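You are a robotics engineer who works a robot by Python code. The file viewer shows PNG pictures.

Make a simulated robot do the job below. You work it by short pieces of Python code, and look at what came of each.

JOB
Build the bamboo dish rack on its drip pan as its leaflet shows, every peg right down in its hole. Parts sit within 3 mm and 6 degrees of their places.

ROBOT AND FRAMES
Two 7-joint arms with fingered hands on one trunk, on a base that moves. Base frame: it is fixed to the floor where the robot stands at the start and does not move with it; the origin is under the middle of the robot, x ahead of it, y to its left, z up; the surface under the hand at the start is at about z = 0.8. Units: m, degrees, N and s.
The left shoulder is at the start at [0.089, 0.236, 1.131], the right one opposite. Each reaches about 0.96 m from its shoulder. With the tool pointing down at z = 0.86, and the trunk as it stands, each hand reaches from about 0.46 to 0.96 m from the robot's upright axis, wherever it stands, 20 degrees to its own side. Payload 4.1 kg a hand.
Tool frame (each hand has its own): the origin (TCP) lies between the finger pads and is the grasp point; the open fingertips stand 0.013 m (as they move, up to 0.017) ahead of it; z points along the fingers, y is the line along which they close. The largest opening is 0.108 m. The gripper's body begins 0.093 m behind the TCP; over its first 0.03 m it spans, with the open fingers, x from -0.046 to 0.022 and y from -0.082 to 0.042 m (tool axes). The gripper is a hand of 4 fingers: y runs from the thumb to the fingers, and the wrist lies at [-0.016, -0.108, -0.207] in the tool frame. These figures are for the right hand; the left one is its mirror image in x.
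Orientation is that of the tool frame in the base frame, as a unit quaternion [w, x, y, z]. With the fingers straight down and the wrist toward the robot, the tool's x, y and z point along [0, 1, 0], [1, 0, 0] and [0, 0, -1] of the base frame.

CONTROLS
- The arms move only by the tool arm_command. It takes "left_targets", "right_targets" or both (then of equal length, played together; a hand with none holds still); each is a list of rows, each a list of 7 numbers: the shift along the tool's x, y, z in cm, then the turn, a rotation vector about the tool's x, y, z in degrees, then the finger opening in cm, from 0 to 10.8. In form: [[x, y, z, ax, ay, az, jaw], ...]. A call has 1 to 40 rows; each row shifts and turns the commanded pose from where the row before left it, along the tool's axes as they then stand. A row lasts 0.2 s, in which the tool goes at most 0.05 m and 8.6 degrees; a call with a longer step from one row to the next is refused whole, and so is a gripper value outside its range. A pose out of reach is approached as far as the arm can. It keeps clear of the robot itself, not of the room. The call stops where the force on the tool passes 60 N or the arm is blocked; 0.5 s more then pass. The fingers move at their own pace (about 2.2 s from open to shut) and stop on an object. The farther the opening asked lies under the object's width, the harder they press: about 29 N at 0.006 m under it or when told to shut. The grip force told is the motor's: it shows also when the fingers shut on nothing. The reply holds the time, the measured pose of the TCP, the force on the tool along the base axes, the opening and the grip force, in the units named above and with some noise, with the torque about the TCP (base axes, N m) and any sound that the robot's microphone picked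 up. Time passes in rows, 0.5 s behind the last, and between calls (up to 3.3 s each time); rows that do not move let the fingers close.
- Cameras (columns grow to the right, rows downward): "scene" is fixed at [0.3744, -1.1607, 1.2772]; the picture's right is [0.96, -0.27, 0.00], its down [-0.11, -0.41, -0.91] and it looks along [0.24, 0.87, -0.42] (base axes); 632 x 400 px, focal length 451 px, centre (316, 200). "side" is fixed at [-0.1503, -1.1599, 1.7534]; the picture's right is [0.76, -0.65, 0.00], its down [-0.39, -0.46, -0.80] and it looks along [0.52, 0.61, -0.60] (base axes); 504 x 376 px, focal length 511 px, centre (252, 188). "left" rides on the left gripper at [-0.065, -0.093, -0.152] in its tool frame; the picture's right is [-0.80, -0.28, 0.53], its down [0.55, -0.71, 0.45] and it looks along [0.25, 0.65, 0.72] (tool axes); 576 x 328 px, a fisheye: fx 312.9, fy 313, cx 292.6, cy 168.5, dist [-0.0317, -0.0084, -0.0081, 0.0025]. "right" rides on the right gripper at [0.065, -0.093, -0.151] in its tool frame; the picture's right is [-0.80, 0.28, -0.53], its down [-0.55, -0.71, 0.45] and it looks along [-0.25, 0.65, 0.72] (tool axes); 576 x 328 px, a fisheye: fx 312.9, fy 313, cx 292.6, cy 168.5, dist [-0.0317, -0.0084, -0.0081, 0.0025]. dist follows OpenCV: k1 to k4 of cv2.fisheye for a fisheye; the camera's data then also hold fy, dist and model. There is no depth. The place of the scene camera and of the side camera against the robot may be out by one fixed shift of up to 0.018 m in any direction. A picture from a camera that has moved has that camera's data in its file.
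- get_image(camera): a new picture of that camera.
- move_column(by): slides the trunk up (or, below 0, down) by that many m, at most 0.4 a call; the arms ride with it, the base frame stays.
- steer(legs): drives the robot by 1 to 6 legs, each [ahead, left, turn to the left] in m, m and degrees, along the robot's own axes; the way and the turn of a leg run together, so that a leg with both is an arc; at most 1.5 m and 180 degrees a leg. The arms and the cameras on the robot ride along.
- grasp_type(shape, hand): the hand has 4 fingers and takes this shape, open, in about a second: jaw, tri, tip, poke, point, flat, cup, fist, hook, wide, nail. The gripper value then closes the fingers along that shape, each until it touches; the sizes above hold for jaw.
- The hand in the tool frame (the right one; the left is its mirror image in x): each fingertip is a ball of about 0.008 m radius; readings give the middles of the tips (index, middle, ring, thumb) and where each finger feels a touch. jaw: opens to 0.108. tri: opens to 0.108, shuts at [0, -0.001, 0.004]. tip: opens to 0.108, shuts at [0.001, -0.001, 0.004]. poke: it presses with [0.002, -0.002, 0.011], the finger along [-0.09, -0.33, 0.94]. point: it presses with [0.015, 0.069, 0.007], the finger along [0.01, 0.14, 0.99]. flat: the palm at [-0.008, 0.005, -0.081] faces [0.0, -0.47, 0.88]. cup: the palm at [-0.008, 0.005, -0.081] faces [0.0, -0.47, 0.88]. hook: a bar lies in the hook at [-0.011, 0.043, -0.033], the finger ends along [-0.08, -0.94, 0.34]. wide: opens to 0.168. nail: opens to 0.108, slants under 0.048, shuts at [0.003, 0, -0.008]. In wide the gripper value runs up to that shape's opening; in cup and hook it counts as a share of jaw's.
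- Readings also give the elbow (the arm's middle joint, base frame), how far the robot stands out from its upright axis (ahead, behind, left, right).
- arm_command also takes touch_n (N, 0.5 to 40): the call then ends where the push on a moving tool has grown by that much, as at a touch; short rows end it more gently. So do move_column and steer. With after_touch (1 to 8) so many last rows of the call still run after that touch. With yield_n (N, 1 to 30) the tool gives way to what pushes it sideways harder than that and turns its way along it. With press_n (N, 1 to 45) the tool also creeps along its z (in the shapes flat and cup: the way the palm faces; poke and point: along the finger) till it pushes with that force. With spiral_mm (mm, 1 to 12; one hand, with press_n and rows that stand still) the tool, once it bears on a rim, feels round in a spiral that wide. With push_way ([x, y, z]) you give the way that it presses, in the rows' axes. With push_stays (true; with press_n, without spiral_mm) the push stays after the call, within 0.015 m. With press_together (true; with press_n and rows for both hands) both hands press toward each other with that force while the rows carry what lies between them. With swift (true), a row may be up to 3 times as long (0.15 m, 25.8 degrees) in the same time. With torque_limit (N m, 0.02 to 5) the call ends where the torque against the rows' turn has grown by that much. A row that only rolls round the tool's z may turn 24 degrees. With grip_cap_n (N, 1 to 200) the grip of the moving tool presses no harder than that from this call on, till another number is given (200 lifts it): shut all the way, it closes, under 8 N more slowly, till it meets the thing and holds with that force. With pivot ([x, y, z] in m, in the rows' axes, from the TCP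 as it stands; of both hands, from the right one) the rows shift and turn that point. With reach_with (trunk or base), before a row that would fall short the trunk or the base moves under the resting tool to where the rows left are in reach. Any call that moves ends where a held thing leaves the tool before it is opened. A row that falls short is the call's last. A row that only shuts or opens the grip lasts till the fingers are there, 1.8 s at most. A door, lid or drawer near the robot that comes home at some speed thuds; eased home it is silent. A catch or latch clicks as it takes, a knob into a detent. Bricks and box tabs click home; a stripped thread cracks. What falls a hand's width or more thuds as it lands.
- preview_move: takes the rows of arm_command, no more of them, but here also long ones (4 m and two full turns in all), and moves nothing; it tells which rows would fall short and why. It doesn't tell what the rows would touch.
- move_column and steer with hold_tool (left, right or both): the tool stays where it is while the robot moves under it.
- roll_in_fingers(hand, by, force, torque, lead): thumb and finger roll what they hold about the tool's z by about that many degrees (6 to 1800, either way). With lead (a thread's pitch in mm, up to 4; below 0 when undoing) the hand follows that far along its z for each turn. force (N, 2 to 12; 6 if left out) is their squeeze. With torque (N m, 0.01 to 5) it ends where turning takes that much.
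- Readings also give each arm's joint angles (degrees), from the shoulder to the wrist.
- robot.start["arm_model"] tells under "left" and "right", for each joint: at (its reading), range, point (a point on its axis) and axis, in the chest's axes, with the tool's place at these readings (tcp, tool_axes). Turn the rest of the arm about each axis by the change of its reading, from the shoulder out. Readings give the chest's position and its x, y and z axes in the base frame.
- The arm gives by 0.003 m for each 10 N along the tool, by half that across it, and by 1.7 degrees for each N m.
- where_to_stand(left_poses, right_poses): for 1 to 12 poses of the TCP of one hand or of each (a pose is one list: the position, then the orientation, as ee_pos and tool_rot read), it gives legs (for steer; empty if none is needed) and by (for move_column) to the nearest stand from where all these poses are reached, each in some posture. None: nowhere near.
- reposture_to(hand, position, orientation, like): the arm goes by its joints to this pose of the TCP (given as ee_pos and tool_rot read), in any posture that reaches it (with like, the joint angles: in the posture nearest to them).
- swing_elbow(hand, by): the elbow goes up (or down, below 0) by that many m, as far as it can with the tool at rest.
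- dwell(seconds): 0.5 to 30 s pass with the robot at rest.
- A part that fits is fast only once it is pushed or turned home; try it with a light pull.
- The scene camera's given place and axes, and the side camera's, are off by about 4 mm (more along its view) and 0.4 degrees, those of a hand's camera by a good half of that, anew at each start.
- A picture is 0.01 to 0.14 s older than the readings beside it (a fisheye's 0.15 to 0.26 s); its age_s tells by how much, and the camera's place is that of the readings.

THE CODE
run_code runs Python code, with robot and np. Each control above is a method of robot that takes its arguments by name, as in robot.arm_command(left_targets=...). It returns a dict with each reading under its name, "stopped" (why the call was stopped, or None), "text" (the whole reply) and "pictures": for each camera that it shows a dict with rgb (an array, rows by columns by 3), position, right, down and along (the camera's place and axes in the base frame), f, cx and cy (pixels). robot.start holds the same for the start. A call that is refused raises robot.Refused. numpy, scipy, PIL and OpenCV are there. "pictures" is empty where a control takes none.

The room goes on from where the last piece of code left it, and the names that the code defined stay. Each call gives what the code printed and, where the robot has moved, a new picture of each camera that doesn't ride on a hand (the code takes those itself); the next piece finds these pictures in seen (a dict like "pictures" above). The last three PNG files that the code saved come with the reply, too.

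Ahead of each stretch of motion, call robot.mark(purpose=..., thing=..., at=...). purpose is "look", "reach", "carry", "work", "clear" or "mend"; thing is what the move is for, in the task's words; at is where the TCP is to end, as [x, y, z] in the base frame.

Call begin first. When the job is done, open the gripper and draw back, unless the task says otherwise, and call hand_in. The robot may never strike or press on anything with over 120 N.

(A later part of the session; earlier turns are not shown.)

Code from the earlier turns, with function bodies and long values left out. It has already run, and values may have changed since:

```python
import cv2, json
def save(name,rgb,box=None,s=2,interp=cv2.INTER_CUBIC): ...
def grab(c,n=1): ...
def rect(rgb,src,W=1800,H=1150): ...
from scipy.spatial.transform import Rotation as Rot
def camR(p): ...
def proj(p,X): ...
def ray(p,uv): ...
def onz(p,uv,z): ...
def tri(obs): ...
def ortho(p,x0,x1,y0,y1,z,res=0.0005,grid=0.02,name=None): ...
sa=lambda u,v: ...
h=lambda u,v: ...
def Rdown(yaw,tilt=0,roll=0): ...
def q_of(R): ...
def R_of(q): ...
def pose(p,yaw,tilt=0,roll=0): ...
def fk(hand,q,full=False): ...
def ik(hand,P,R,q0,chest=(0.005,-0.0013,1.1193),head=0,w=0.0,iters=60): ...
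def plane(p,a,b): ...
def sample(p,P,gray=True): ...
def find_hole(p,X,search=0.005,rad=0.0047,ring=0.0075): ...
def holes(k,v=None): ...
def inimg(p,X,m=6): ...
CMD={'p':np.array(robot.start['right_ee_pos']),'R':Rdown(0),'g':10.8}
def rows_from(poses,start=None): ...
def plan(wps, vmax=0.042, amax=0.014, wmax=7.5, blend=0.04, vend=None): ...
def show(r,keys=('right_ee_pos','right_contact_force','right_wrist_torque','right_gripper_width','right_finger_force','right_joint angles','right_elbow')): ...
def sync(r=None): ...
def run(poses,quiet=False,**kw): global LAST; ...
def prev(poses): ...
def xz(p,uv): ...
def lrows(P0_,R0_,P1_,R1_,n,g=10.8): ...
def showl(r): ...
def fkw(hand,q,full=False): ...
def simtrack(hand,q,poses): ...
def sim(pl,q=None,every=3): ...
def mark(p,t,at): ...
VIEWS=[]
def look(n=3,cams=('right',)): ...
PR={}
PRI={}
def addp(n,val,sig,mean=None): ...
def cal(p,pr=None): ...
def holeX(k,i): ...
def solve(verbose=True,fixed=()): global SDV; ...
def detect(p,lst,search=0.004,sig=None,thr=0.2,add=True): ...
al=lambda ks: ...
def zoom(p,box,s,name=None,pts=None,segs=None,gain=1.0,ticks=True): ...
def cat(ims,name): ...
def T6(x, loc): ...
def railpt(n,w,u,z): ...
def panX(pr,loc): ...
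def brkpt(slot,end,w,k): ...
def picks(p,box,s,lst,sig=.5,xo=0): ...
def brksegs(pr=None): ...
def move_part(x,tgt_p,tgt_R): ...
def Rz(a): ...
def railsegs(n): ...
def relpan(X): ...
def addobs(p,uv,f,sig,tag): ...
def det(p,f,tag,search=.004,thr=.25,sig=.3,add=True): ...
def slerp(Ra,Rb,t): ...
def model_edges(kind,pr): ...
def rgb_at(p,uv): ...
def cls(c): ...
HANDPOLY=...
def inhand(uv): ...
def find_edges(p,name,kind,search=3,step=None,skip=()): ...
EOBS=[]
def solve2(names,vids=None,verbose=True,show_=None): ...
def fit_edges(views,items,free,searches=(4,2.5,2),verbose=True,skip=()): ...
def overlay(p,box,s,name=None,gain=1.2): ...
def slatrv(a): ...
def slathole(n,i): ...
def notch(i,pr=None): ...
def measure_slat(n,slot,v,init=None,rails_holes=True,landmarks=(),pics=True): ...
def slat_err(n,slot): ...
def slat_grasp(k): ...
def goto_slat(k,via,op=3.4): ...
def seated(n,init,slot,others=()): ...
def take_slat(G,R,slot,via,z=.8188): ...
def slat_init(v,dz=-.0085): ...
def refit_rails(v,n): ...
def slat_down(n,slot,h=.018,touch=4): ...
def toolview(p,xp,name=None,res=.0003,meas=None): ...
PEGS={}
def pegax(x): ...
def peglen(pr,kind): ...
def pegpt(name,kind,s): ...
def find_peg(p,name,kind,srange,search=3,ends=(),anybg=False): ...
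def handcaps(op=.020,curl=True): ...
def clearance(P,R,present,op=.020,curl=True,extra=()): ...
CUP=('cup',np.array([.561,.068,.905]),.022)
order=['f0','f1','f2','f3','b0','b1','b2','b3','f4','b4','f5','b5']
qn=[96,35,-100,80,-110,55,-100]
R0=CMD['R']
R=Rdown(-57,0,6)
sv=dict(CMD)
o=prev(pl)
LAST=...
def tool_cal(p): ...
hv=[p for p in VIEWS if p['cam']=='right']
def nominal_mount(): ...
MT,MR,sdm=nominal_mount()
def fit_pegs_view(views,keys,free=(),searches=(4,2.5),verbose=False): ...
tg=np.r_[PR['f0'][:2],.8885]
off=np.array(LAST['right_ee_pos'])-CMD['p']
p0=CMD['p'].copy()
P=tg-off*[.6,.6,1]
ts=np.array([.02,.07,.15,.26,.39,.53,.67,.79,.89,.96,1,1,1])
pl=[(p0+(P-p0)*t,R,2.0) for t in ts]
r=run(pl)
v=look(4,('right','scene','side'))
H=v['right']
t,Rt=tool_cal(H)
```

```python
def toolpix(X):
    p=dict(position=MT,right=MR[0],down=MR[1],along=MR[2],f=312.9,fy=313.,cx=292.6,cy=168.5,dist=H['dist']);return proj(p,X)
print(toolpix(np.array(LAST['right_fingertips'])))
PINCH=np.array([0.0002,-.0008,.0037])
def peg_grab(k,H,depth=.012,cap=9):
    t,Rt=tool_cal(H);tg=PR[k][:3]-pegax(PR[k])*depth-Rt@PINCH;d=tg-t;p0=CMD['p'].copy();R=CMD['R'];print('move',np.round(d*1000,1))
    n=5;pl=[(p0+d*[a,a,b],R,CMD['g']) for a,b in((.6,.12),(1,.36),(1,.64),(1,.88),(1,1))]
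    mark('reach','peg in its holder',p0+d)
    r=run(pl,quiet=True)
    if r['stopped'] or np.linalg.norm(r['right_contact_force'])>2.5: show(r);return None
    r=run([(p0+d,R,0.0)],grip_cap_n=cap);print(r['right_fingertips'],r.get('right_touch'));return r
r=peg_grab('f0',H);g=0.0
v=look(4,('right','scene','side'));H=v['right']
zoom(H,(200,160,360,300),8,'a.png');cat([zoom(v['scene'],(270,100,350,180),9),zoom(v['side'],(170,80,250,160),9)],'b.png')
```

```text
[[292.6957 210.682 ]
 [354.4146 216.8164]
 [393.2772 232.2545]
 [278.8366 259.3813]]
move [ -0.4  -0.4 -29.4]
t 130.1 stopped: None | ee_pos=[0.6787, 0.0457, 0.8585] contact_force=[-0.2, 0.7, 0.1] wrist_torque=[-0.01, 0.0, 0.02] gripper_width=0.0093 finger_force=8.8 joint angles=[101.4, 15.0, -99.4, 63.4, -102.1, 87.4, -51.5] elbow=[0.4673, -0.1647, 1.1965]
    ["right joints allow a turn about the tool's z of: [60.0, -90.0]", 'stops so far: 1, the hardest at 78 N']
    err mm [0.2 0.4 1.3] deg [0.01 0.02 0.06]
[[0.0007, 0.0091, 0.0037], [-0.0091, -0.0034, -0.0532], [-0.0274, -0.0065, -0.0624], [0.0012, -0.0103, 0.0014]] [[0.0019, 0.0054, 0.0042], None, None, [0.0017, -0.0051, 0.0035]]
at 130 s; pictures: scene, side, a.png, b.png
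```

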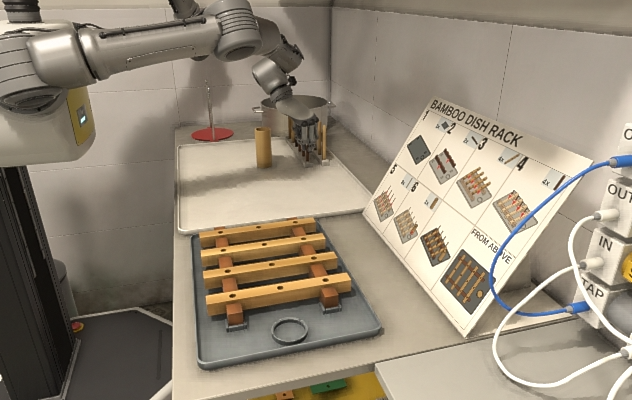

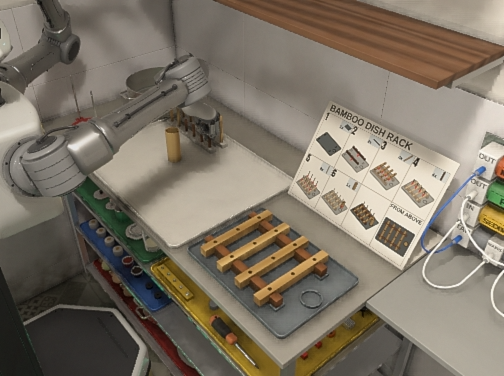

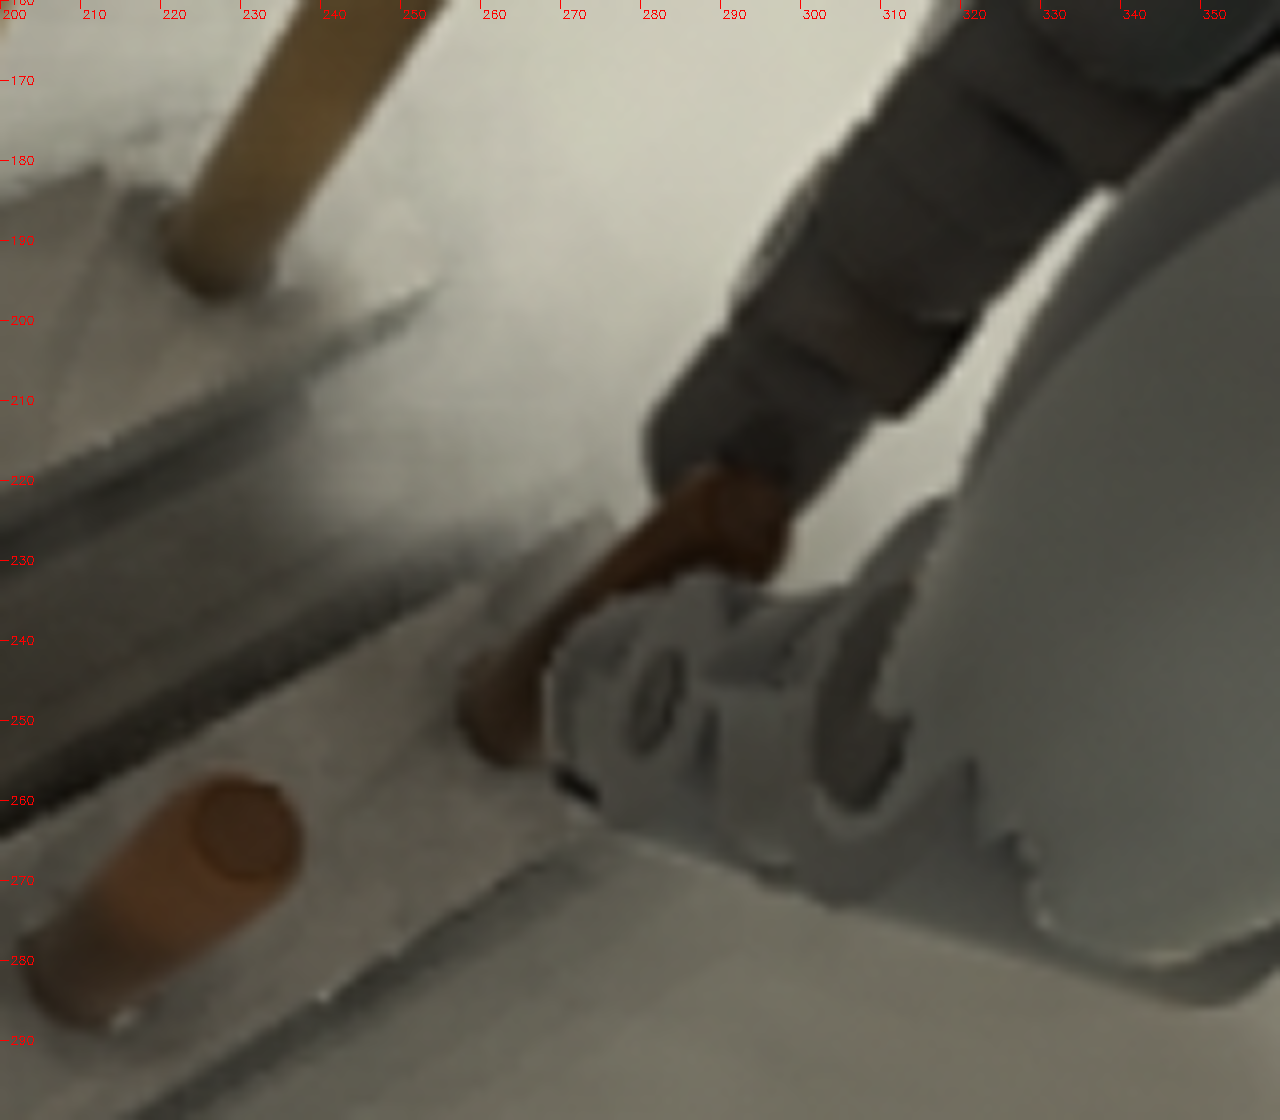

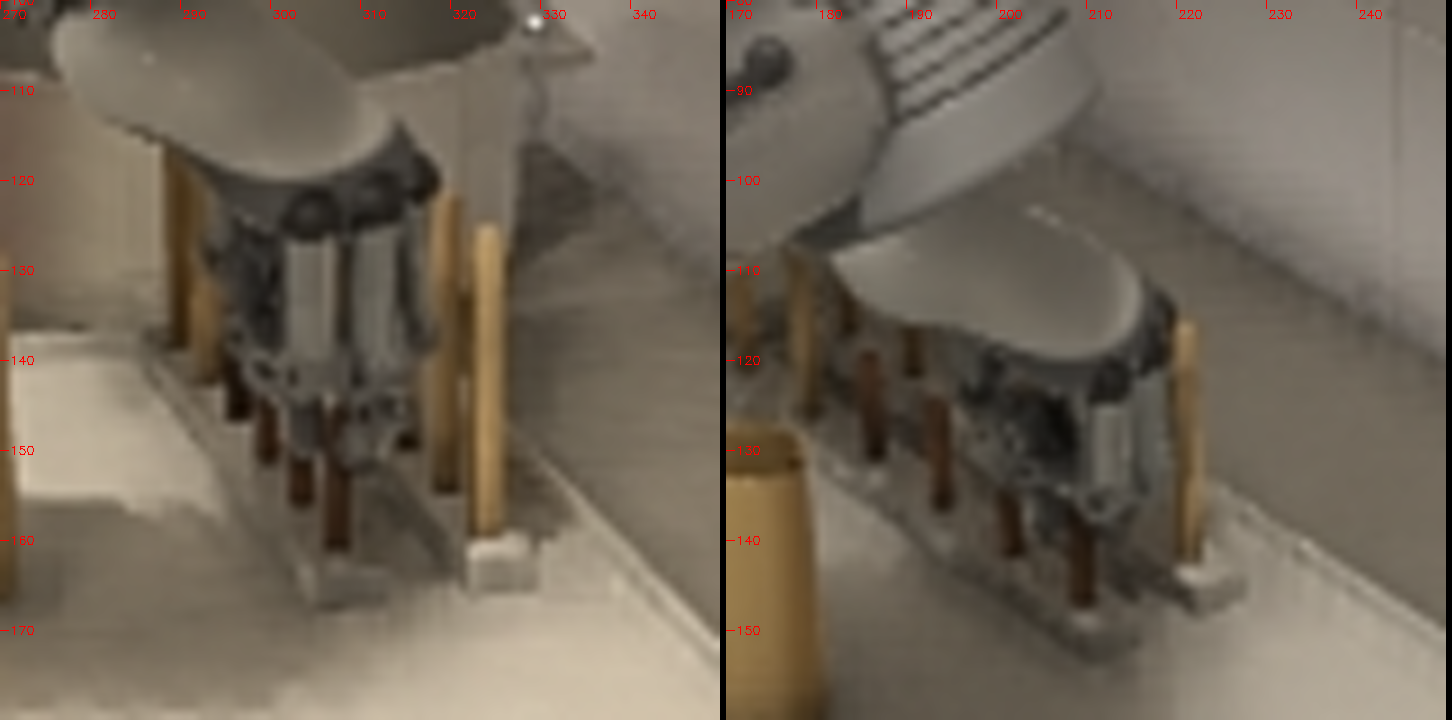

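```python
def remeasure_slats(views):
    for k in('S0','S1','S2','S3'):
        PRI[k]=(PR[k].copy(),np.array([.0008,.0008,.0002,.03,.03,.3]))
        for p in views:
            for i in range(3): det(p,slathole(k,i),(k,i),.003,thr=.3,sig=.35)
    solve2(['S0','S1','S2','S3'],[p['id'] for p in views])
addp('S0',PR['S0b'],[.001]*3+[.05,.05,.5]);PR['S0'][3:5]=0
import io,contextlib
with contextlib.redirect_stdout(io.StringIO()) as f_: remeasure_slats([v['scene'],v['side']])
print('\n'.join(f_.getvalue().split('\n')[-6:]))
def carry_peg(slot,i,kind,yaw,lift,via,hov=.007):
    p0=CMD['p'].copy();R0=CMD['R'];y0=np.degrees(np.arctan2(R0[1,1],R0[0,1]));R=Rz(yaw-y0)@R0
    X=slathole('S%d'%slot,i)(PR);L=peglen(PR,kind)
    tg=X+[0,0,hov+L-DEPTH]-R@PINCH
    a=[(p0+[0,0,dz],R0,g) for dz in(.002,.007,.015)]
    sv=dict(CMD);CMD['p']=a[-1][0]
    pl=a+plan([(p0+[0,0,lift],R0,g),(via,slerp(R0,R,.5),g),(tg+[0,0,.028],R,g),(tg,R,g)],blend=[.03,.12,.022],vmax=.045,amax=.012);CMD.update(sv)
    o=prev(pl)
    if 'every row is in reach' not in o['text']: sim(pl);return None
    mark('carry',('short dark' if kind=='S' else 'long light')+' peg to its hole',tg);r=run(pl+[pl[-1]]*3);print(r['right_fingertips'],r.get('right_touch'))
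    return look(4,('right','scene','side'))
DEPTH=.0115
v=carry_peg(3,1,'S',-40,.075,[.58,-.16,.94]);H=v['right']
def peg_pics(v,X):
    u=proj(cal(v['scene']),X).astype(int);u2=proj(cal(v['side']),X).astype(int)
    overlay(v['right'],(170,170,350,328),7,'a.png',gain=1.3)
    cat([overlay(v['scene'],(u[0]-35,u[1]-70,u[0]+35,u[1]+20),11),overlay(v['side'],(u2[0]-30,u2[1]-55,u2[0]+30,u2[1]+20),13)],'b.png')
peg_pics(v,slathole('S3',1)(PR));save('c.png',H['rgb'],None,2.5)
```

```text
chi2 2.4 n 48
   S0 [  0.4742  -0.5708   0.843    0.0001  -0.0001 -89.7978] +- [0.0003 0.0004 0.0002 0.03   0.03   0.2295]
   S1 [  0.4736  -0.5011   0.8429   0.0065  -0.0133 -89.9251] +- [0.0003 0.0004 0.0002 0.03   0.03   0.2397]
   S2 [  0.4728  -0.4308   0.8428   0.0029   0.0035 -89.6686] +- [0.0003 0.0004 0.0002 0.03   0.03   0.248 ]
   S3 [  0.4733  -0.3613   0.843   -0.0007   0.0163 -89.3037] +- [0.0003 0.0005 0.0002 0.03   0.03   0.2552]

18 rows: every row is in reach
right fingertips at the last pose, as now bent (base frame): [[0.482, -0.367, 0.898], [0.461, -0.371, 0.954], [0.446, -0.383, 0.961], [0.466, -0.354, 0.9]]
t 135.2 stopped: None | ee_pos=[0.4726, -0.3618, 0.9028] contact_force=[-0.3, 0.6, 0.1] wrist_torque=[0.01, 0.01, -0.02] gripper_width=0.008 finger_force=4.4 joint angles=[104.2, 92.5, -110.8, 134.2, -122.5, 71.6, -67.7] elbow=[0.2158, -0.5723, 1.269]
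    ["right joints allow a turn about the tool's z of: [280.0, -50.0]", 'stops so far: 1, the hardest at 78 N']
    err mm [-1.   0.4  0.7] deg [-0.02  0.31 -0.25]
[[0.0015, 0.011, 0.0037], [-0.0088, -0.0026, -0.0604], [-0.0271, -0.0056, -0.0681], [0.0006, -0.0105, 0.0027]] [[0.0019, 0.0056, 0.004], None, None, [0.0013, -0.0039, 0.0031]]
at 135 s; pictures: scene, side, a.png, b.png, c.png
```

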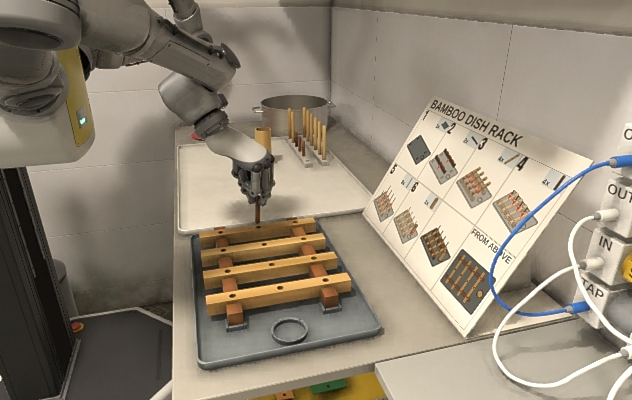

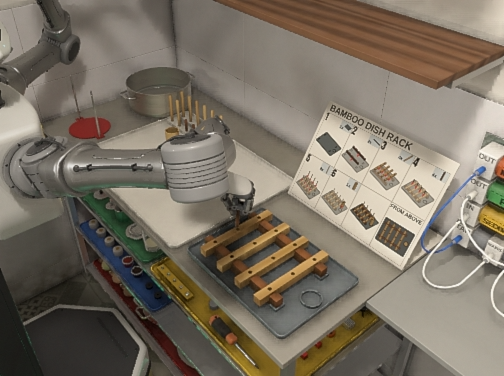

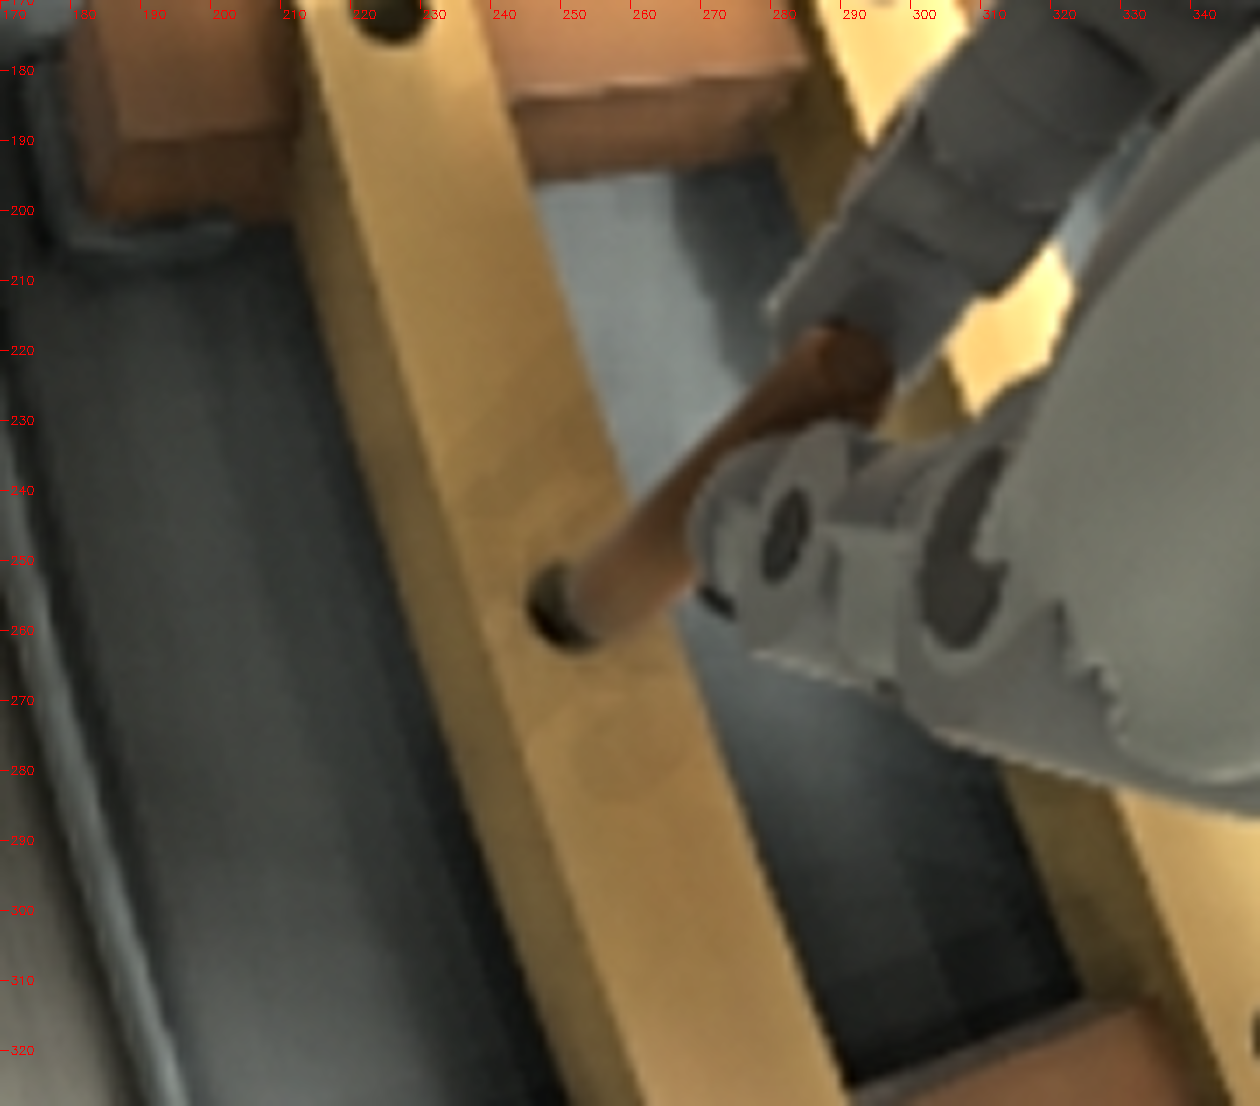

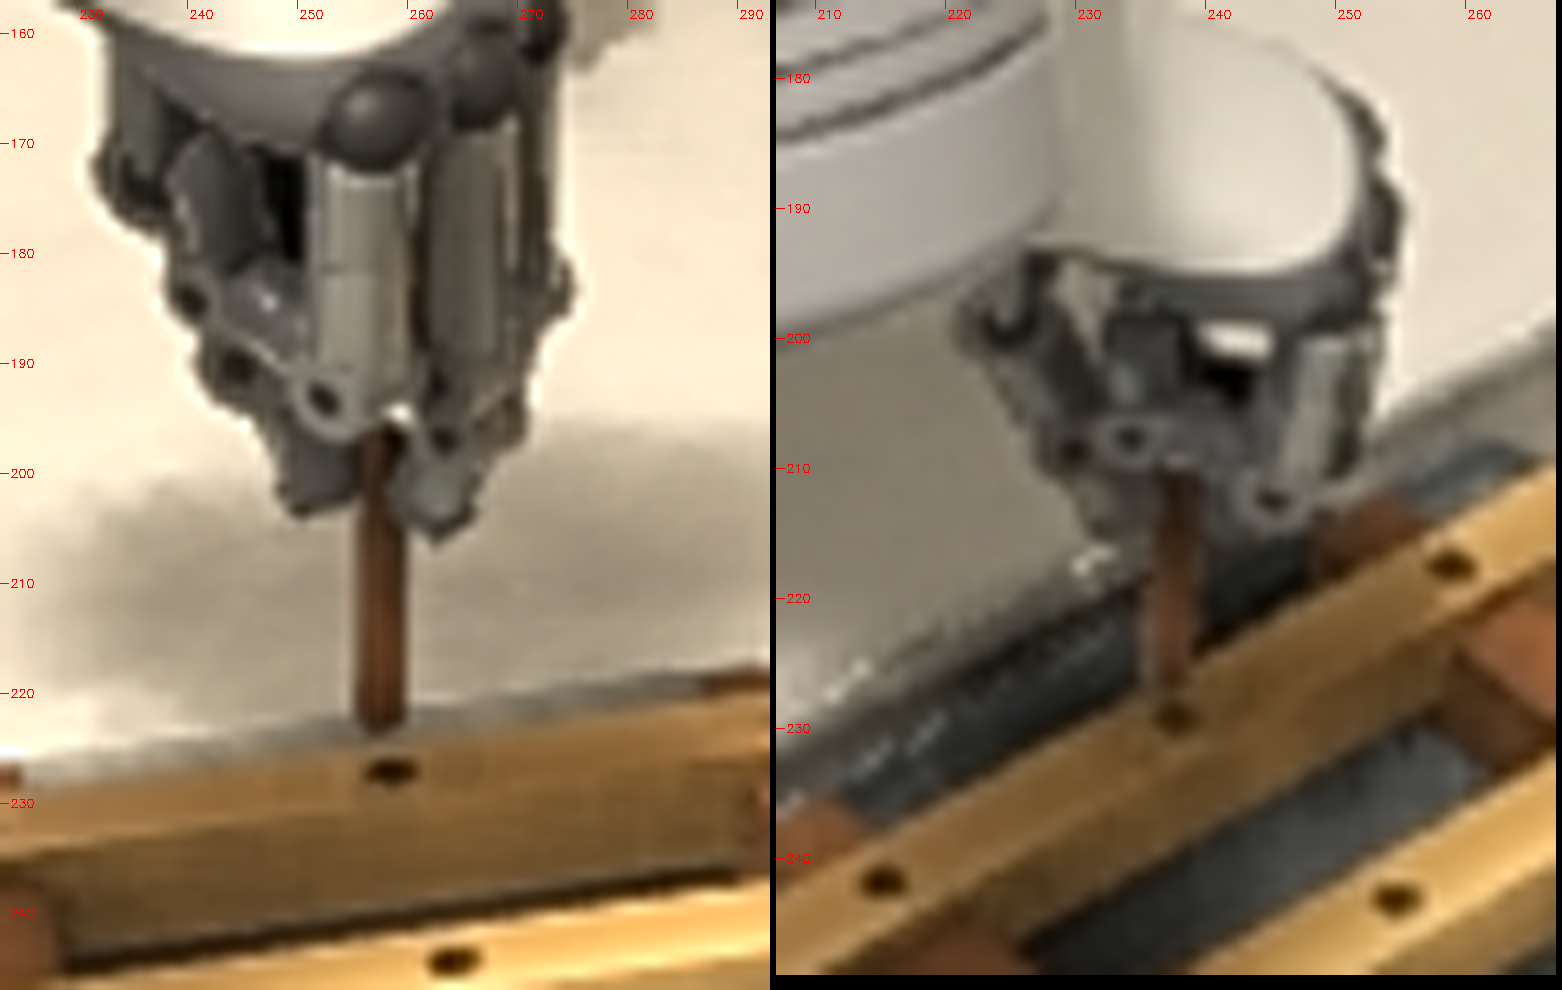

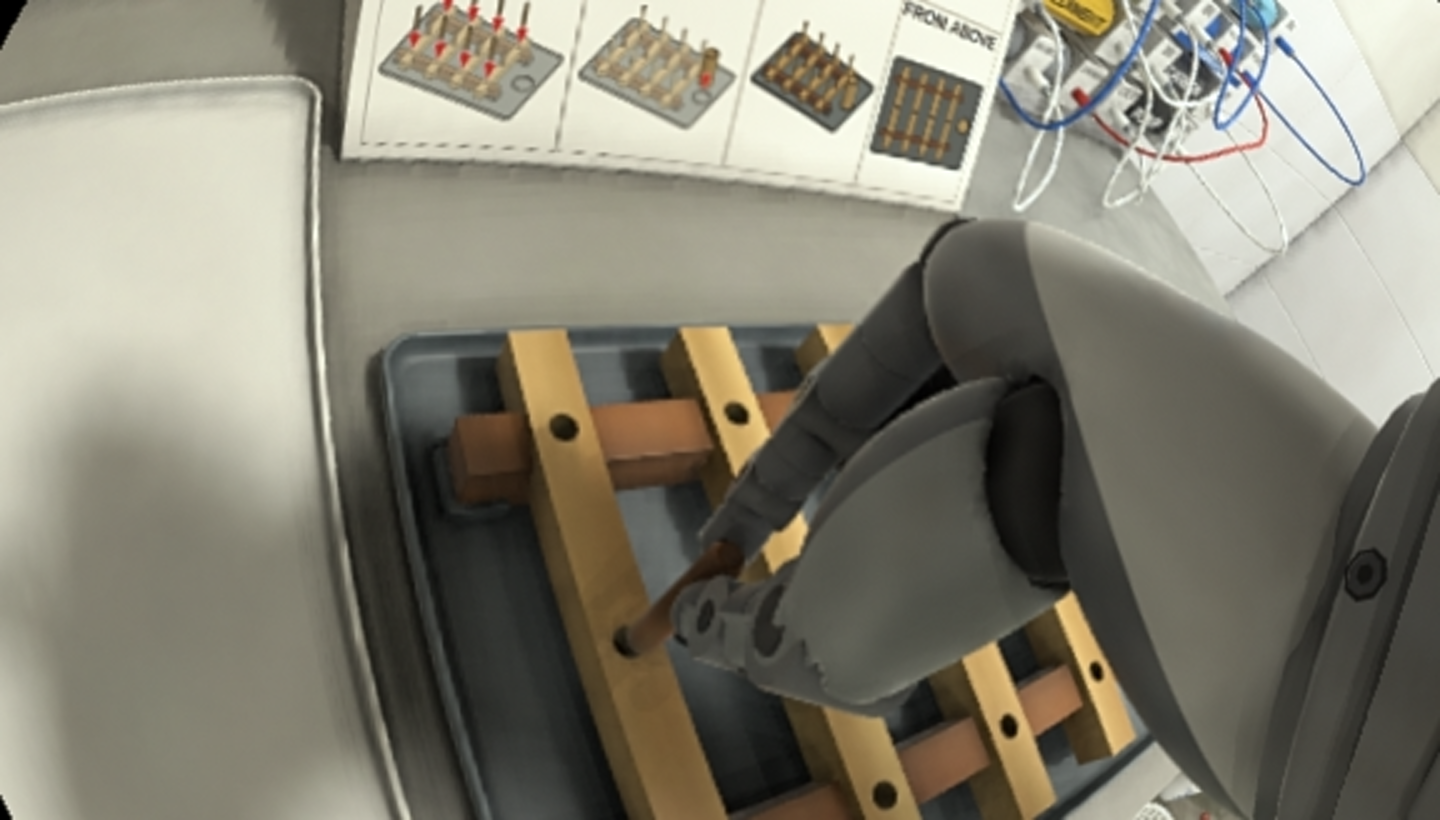

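```python
FILLED=set()
def hand_landmarks(H,skip=()):
    q=cal(H);n=0
    for s in range(4):
        for i in range(3):
            if (s,i) in FILLED or (s,i) in skip: continue
            f=slathole('S%d'%s,i);X=f(PR)
            if not inimg(q,X,9): continue
            u=proj(q,X)
            if cv2.pointPolygonTest(HANDPOLY,(float(u[0]),float(u[1])),True)>-6: continue
            uv,sc,Y=find_hole(q,X,.004,rad=.005)
            if sc>.5: addobs(H,uv,f,.35,('S%d'%s,i));n+=1
    return n
def measure_peg(name,kind,v,slot,i,init=None,srange=None,pics=True,ends=(-1,)):
    H=v['right'];n=hand_landmarks(H,[(slot,i)])
    if n>=2: solve2([],[H['id']],False)
    t,Rt=tool_cal(H);L=peglen(PR,kind);X=slathole('S%d'%slot,i)(PR)
    x=np.r_[t+Rt@[.0015,.0003,.0036]+[0,0,DEPTH],0,0] if init is None else init
    addp(name,x,[.0012,.0012,.003,5,5]);PEGS[name]=(0,0,kind);ids=[p['id'] for p in v.values()]
    for k,s in enumerate((6,3.5,2.5,2)):
        EOBS[:]=[o for o in EOBS if o['tag']!=name]
        smax=min(L-.003,PR[name][2]-X[2]-.002)
        for c,p in v.items():
            o=find_peg(p,name,kind,(.003 if c=='right' else DEPTH+.009,smax),s if c=='right' else max(1.5,s*.6),ends=ends if k>0 and PR[name][2]-L>X[2]+.002 else (),anybg=False)
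            if o is not None: EOBS.append(o)
        solve2([name],ids,k==3,show_=[name])
    B=pegpt(name,kind,None)(PR);print('   landmarks',n,'edges',[(VIEWS[o['vid']]['cam'],len(o['uv'])) for o in EOBS if o['tag']==name],'tip-hole mm',np.round((B-X)*1000,1),'lean',np.round(PR[name][3:],1),'resid view',np.round(PR['v%d'%H['id']][:3]*1000,1))
    if pics: peg_pics(v,X)
    return B-X
measure_peg('p31a','S',v,3,1)
```

```text
chi2 20.3 n 44
   p31a [ 0.4753 -0.362   0.9114  3.6557 -2.0808] +- [0.0004 0.0007 0.001  0.5168 1.0237]
   landmarks 3 edges [('right', 13), ('scene', 17), ('side', 8)] tip-hole mm [-1.9  1.4  8.6] lean [ 3.7 -2.1] resid view [2.  0.1 0.1]
at 135 s; pictures: a.png, b.png
```

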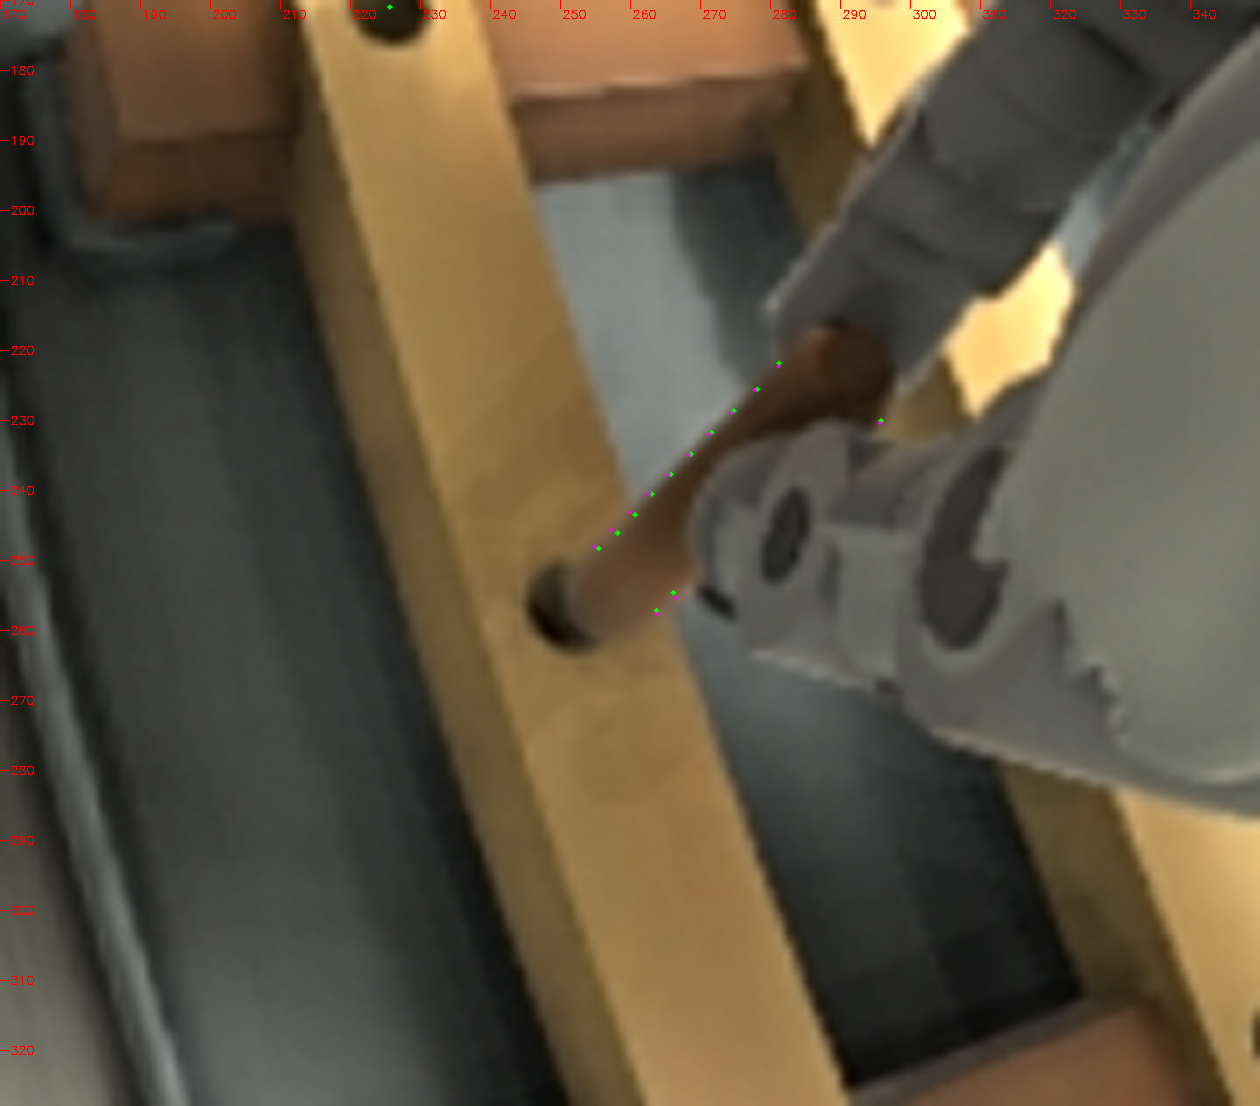

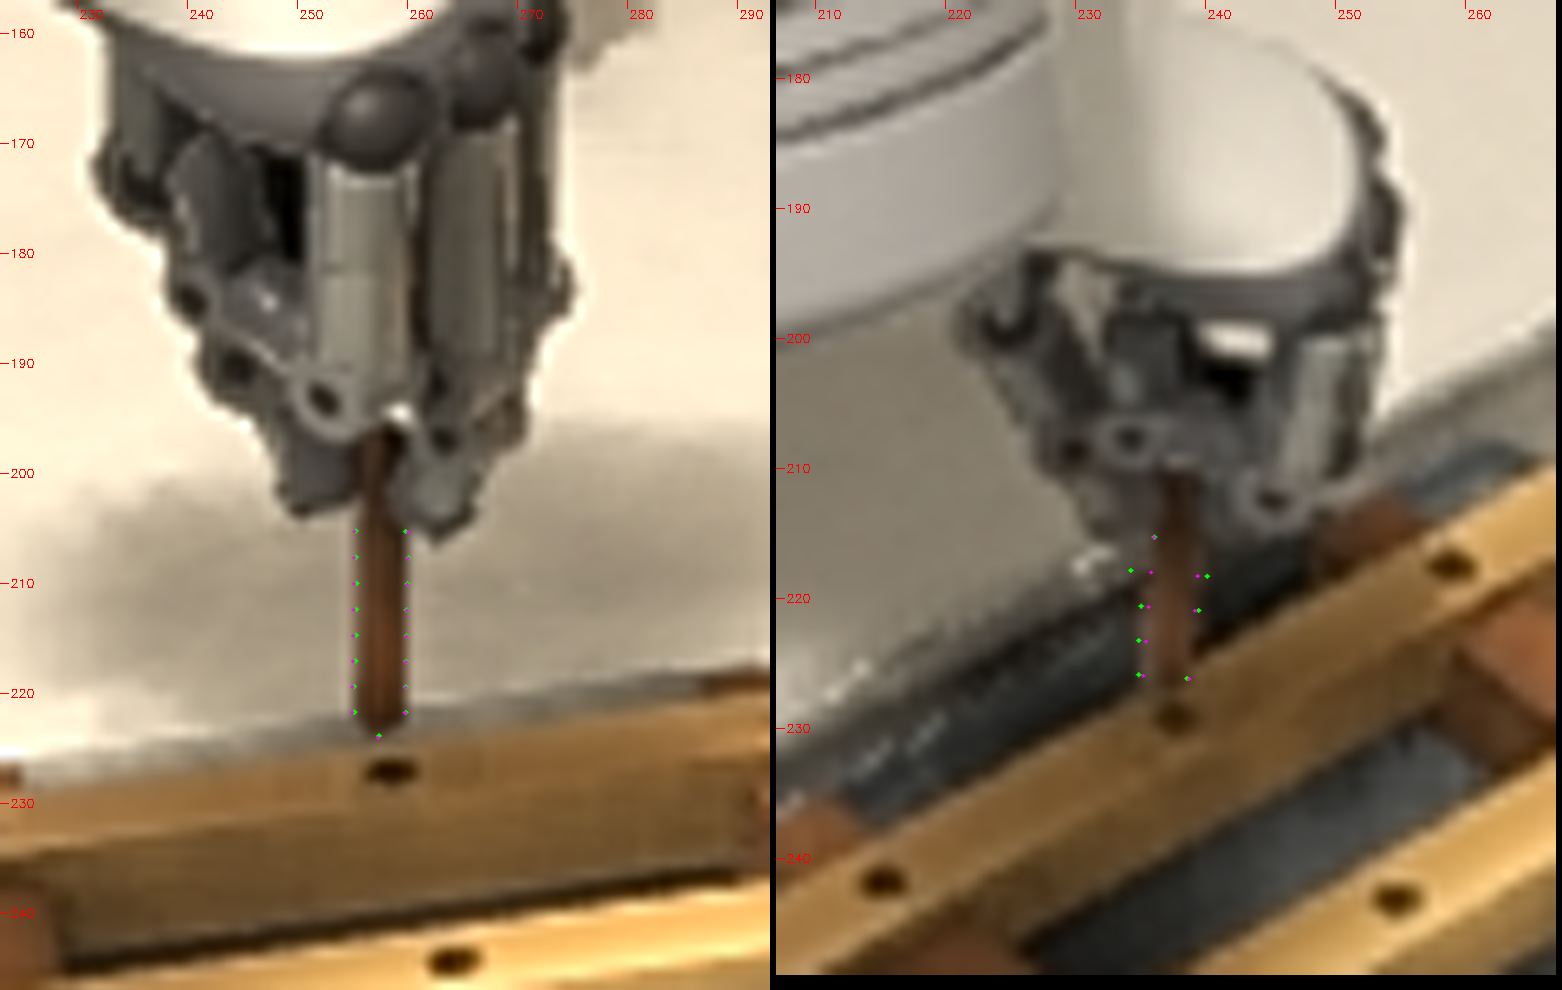

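```python
def upright(name,kind,slot,i,h):
    B=pegpt(name,kind,None)(PR);a=pegax(PR[name]);X=slathole('S%d'%slot,i)(PR)
    ax=np.cross(a,[0,0,1]);D=Rot.from_rotvec(ax/max(np.linalg.norm(ax),1e-9)*np.arccos(a[2])).as_matrix()
    return X+[0,0,h]+D@(CMD['p']-B),D@CMD['R']
def peg_down(name,kind,slot,i,depth,h=.003,touch=2.5,step=.0025):
    P,R=upright(name,kind,slot,i,h);p0,R0=CMD['p'].copy(),CMD['R'];z0=LAST['right_ee_pos'][2]-CMD['p'][2]
    pl=[(p0+(P-p0)*[a,a,b],slerp(R0,R,a),g) for a,b in((.4,.25),(.85,.6),(1,.85),(1,1))]+[(P-[0,0,dz],R,g) for dz in np.r_[.0012,.003,np.arange(.005,h+depth,step)]]
    mark('work','peg down into its hole',P-[0,0,h+depth-.004])
    r=run(pl,touch_n=touch);d=(P[2]-h)-(r['right_ee_pos'][2]-z0);print('   tip below the slat top by mm',round(d*1000,1),r['right_fingertips'][0],r['right_fingertips'][3])
    if r['stopped']: CMD['p'][2]=r['right_ee_pos'][2]-z0
    return d
d=peg_down('p31a','S',3,1,.024)
v=look(4,('right','scene','side'));X=slathole('S3',1)(PR)
measure_peg('p31b','S',v,3,1)
```

```text
t 138.7 stopped: None | ee_pos=[0.4725, -0.3613, 0.8699] contact_force=[-0.8, -1.5, 0.3] wrist_torque=[-0.02, -0.01, 0.03] gripper_width=0.006 finger_force=3.7 joint angles=[100.2, 88.5, -113.0, 137.2, -133.4, 73.6, -57.4] elbow=[0.2419, -0.5654, 1.2599]
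    ["right joints allow a turn about the tool's z of: [270.0, -50.0]", 'stops so far: 1, the hardest at 78 N']
    err mm [ 0.3  0.5 -1.7] deg [ 0.17  0.15 -0.26]
   tip below the slat top by mm 24.4 [0.0023, 0.0074, 0.0032] [0.0007, -0.0082, 0.0033]
chi2 9.6 n 16
   p31b [ 0.4751 -0.361   0.8797  0.0123  0.4778] +- [0.0009 0.0011 0.003  1.8189 2.8782]
   landmarks 3 edges [('scene', 6), ('side', 4)] tip-hole mm [  1.8  -0.3 -23.2] lean [0.  0.5] resid view [ 1.5 -0.   0.4]
at 139 s; pictures: scene, side, a.png, b.png
```

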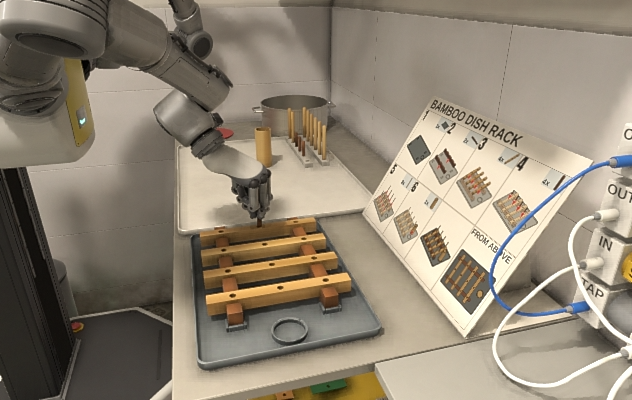

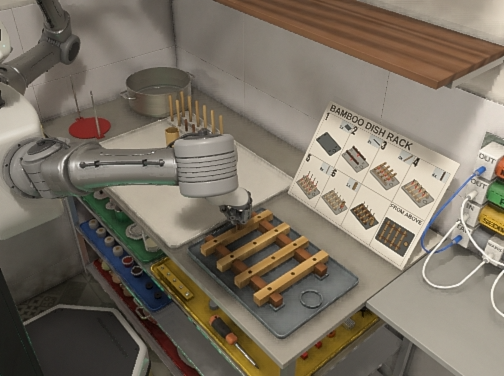

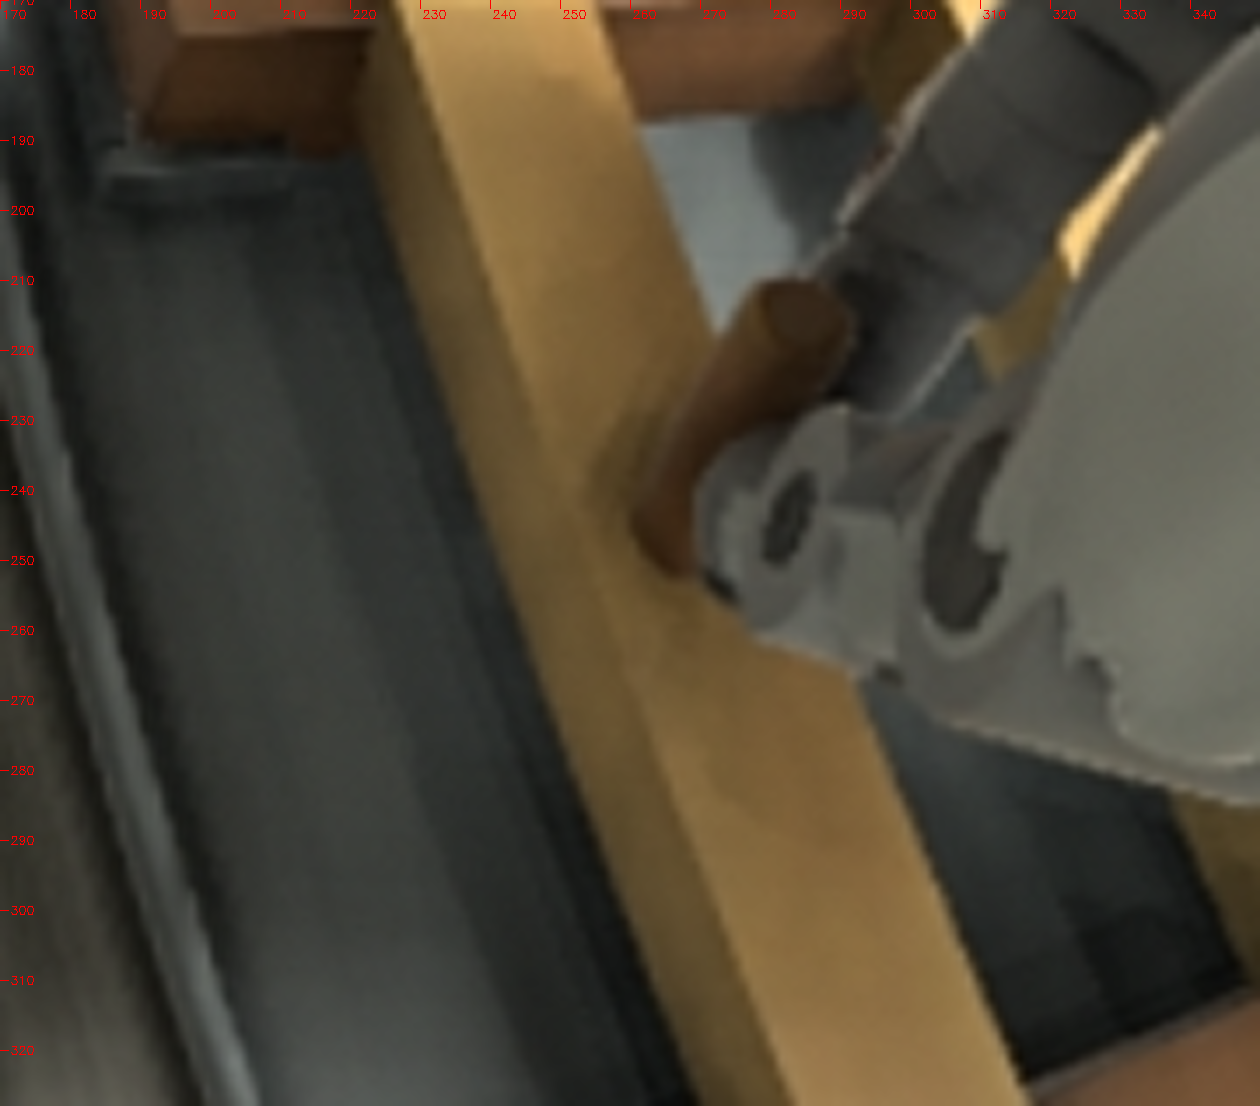

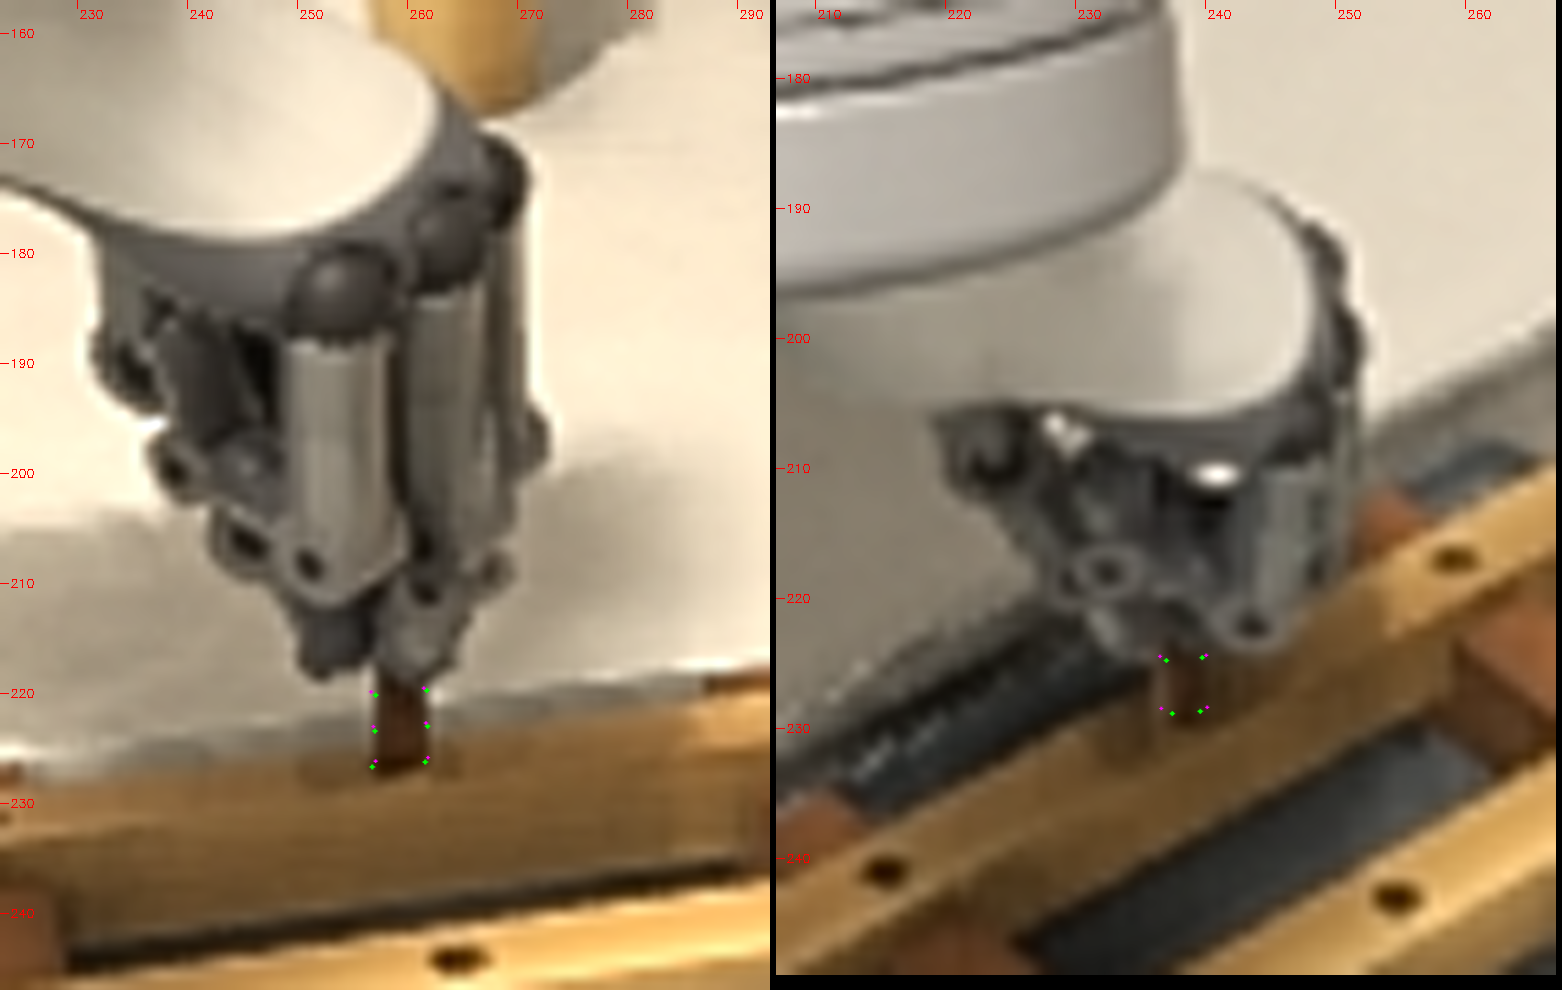

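```python
H=v['right'];q=cal(H)
def top_on_axis(q,uv,X):
    d=ray(q,uv);o=q['position'];t=((X-o)[:2]@d[:2])/(d[:2]@d[:2]);return o+t*d
print(top_on_axis(q,np.array([803,318])/7+170,X+[.0013,0,0]),LAST.get('right_touch'))
p0=CMD['p'].copy();R0=CMD['R']
mark('clear','short dark peg',p0+[0,0,.04])
r=run([(p0,R0,2.0)],quiet=True)
r=run([(p0+[0,0,dz],R0,2.0) for dz in(.005,.016,.03,.04,.044,.044)])
v=look(4,('right','scene','side'));H=v['right'];FILLED.add((3,1))
with contextlib.redirect_stdout(io.StringIO()) as f_: remeasure_slats([v['scene'],v['side']])
print('\n'.join(f_.getvalue().split('\n')[-6:]))
hand_landmarks(H);X=slathole('S3',1)(PR)
addp('q31',np.r_[X+[0,0,.044],0,0],[.001,.001,.01,2,2]);PEGS['q31']=(0,0,'S')
for s in(6,3,2):
    EOBS[:]=[o for o in EOBS if o['tag']!='q31']
    for c,p in v.items():
        o=find_peg(p,'q31','S',(.003,.038),s if c=='right' else s*.6,ends=(1,))
        if o is not None: EOBS.append(o)
    solve2(['q31'],[p['id'] for p in v.values()],s==2)
peg_pics(v,X)
```

```text
[ 0.4797 -0.3583  0.8781] [[0.0048, 0.0036, 0.0038], None, None, [0.0053, -0.0034, 0.0037]]
t 141.6 stopped: None | ee_pos=[0.4716, -0.3616, 0.9152] contact_force=[0.0, -0.3, -0.1] wrist_torque=[0.02, 0.02, -0.02] gripper_width=0.0205 finger_force=0.1 joint angles=[105.4, 93.1, -110.3, 137.4, -126.0, 74.8, -64.7] elbow=[0.2132, -0.5723, 1.2681]
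    ["right joints allow a turn about the tool's z of: [280.0, -50.0]", 'stops so far: 1, the hardest at 78 N']
    err mm [-0.6  0.2 -0.4] deg [ 0.16  0.15 -0.16]
chi2 2.8 n 46
   S0 [  0.4745  -0.5708   0.843   -0.0002   0.0002 -89.8527] +- [0.0003 0.0004 0.0002 0.03   0.03   0.2296]
   S1 [  0.474   -0.5009   0.8429   0.0065  -0.0132 -89.9901] +- [0.0003 0.0004 0.0002 0.03   0.03   0.2398]
   S2 [  0.4733  -0.4308   0.8428   0.0026   0.0038 -89.7135] +- [0.0003 0.0004 0.0002 0.03   0.03   0.248 ]
   S3 [  0.4742  -0.3613   0.843   -0.0015   0.0172 -89.4316] +- [0.0003 0.0005 0.0002 0.03   0.03   0.2555]

chi2 9.2 n 86
   q31 [ 0.4741 -0.3613  0.8843 -0.2065 -0.013 ] +- [0.0003 0.0005 0.0008 0.5858 1.0772]
   v95 [ 0.      0.0011 -0.0007  0.0191 -0.0012  0.0608] +- [0.0004 0.0004 0.0006 0.0735 0.0724 0.0643]
at 142 s; pictures: scene, side, a.png, b.png
```

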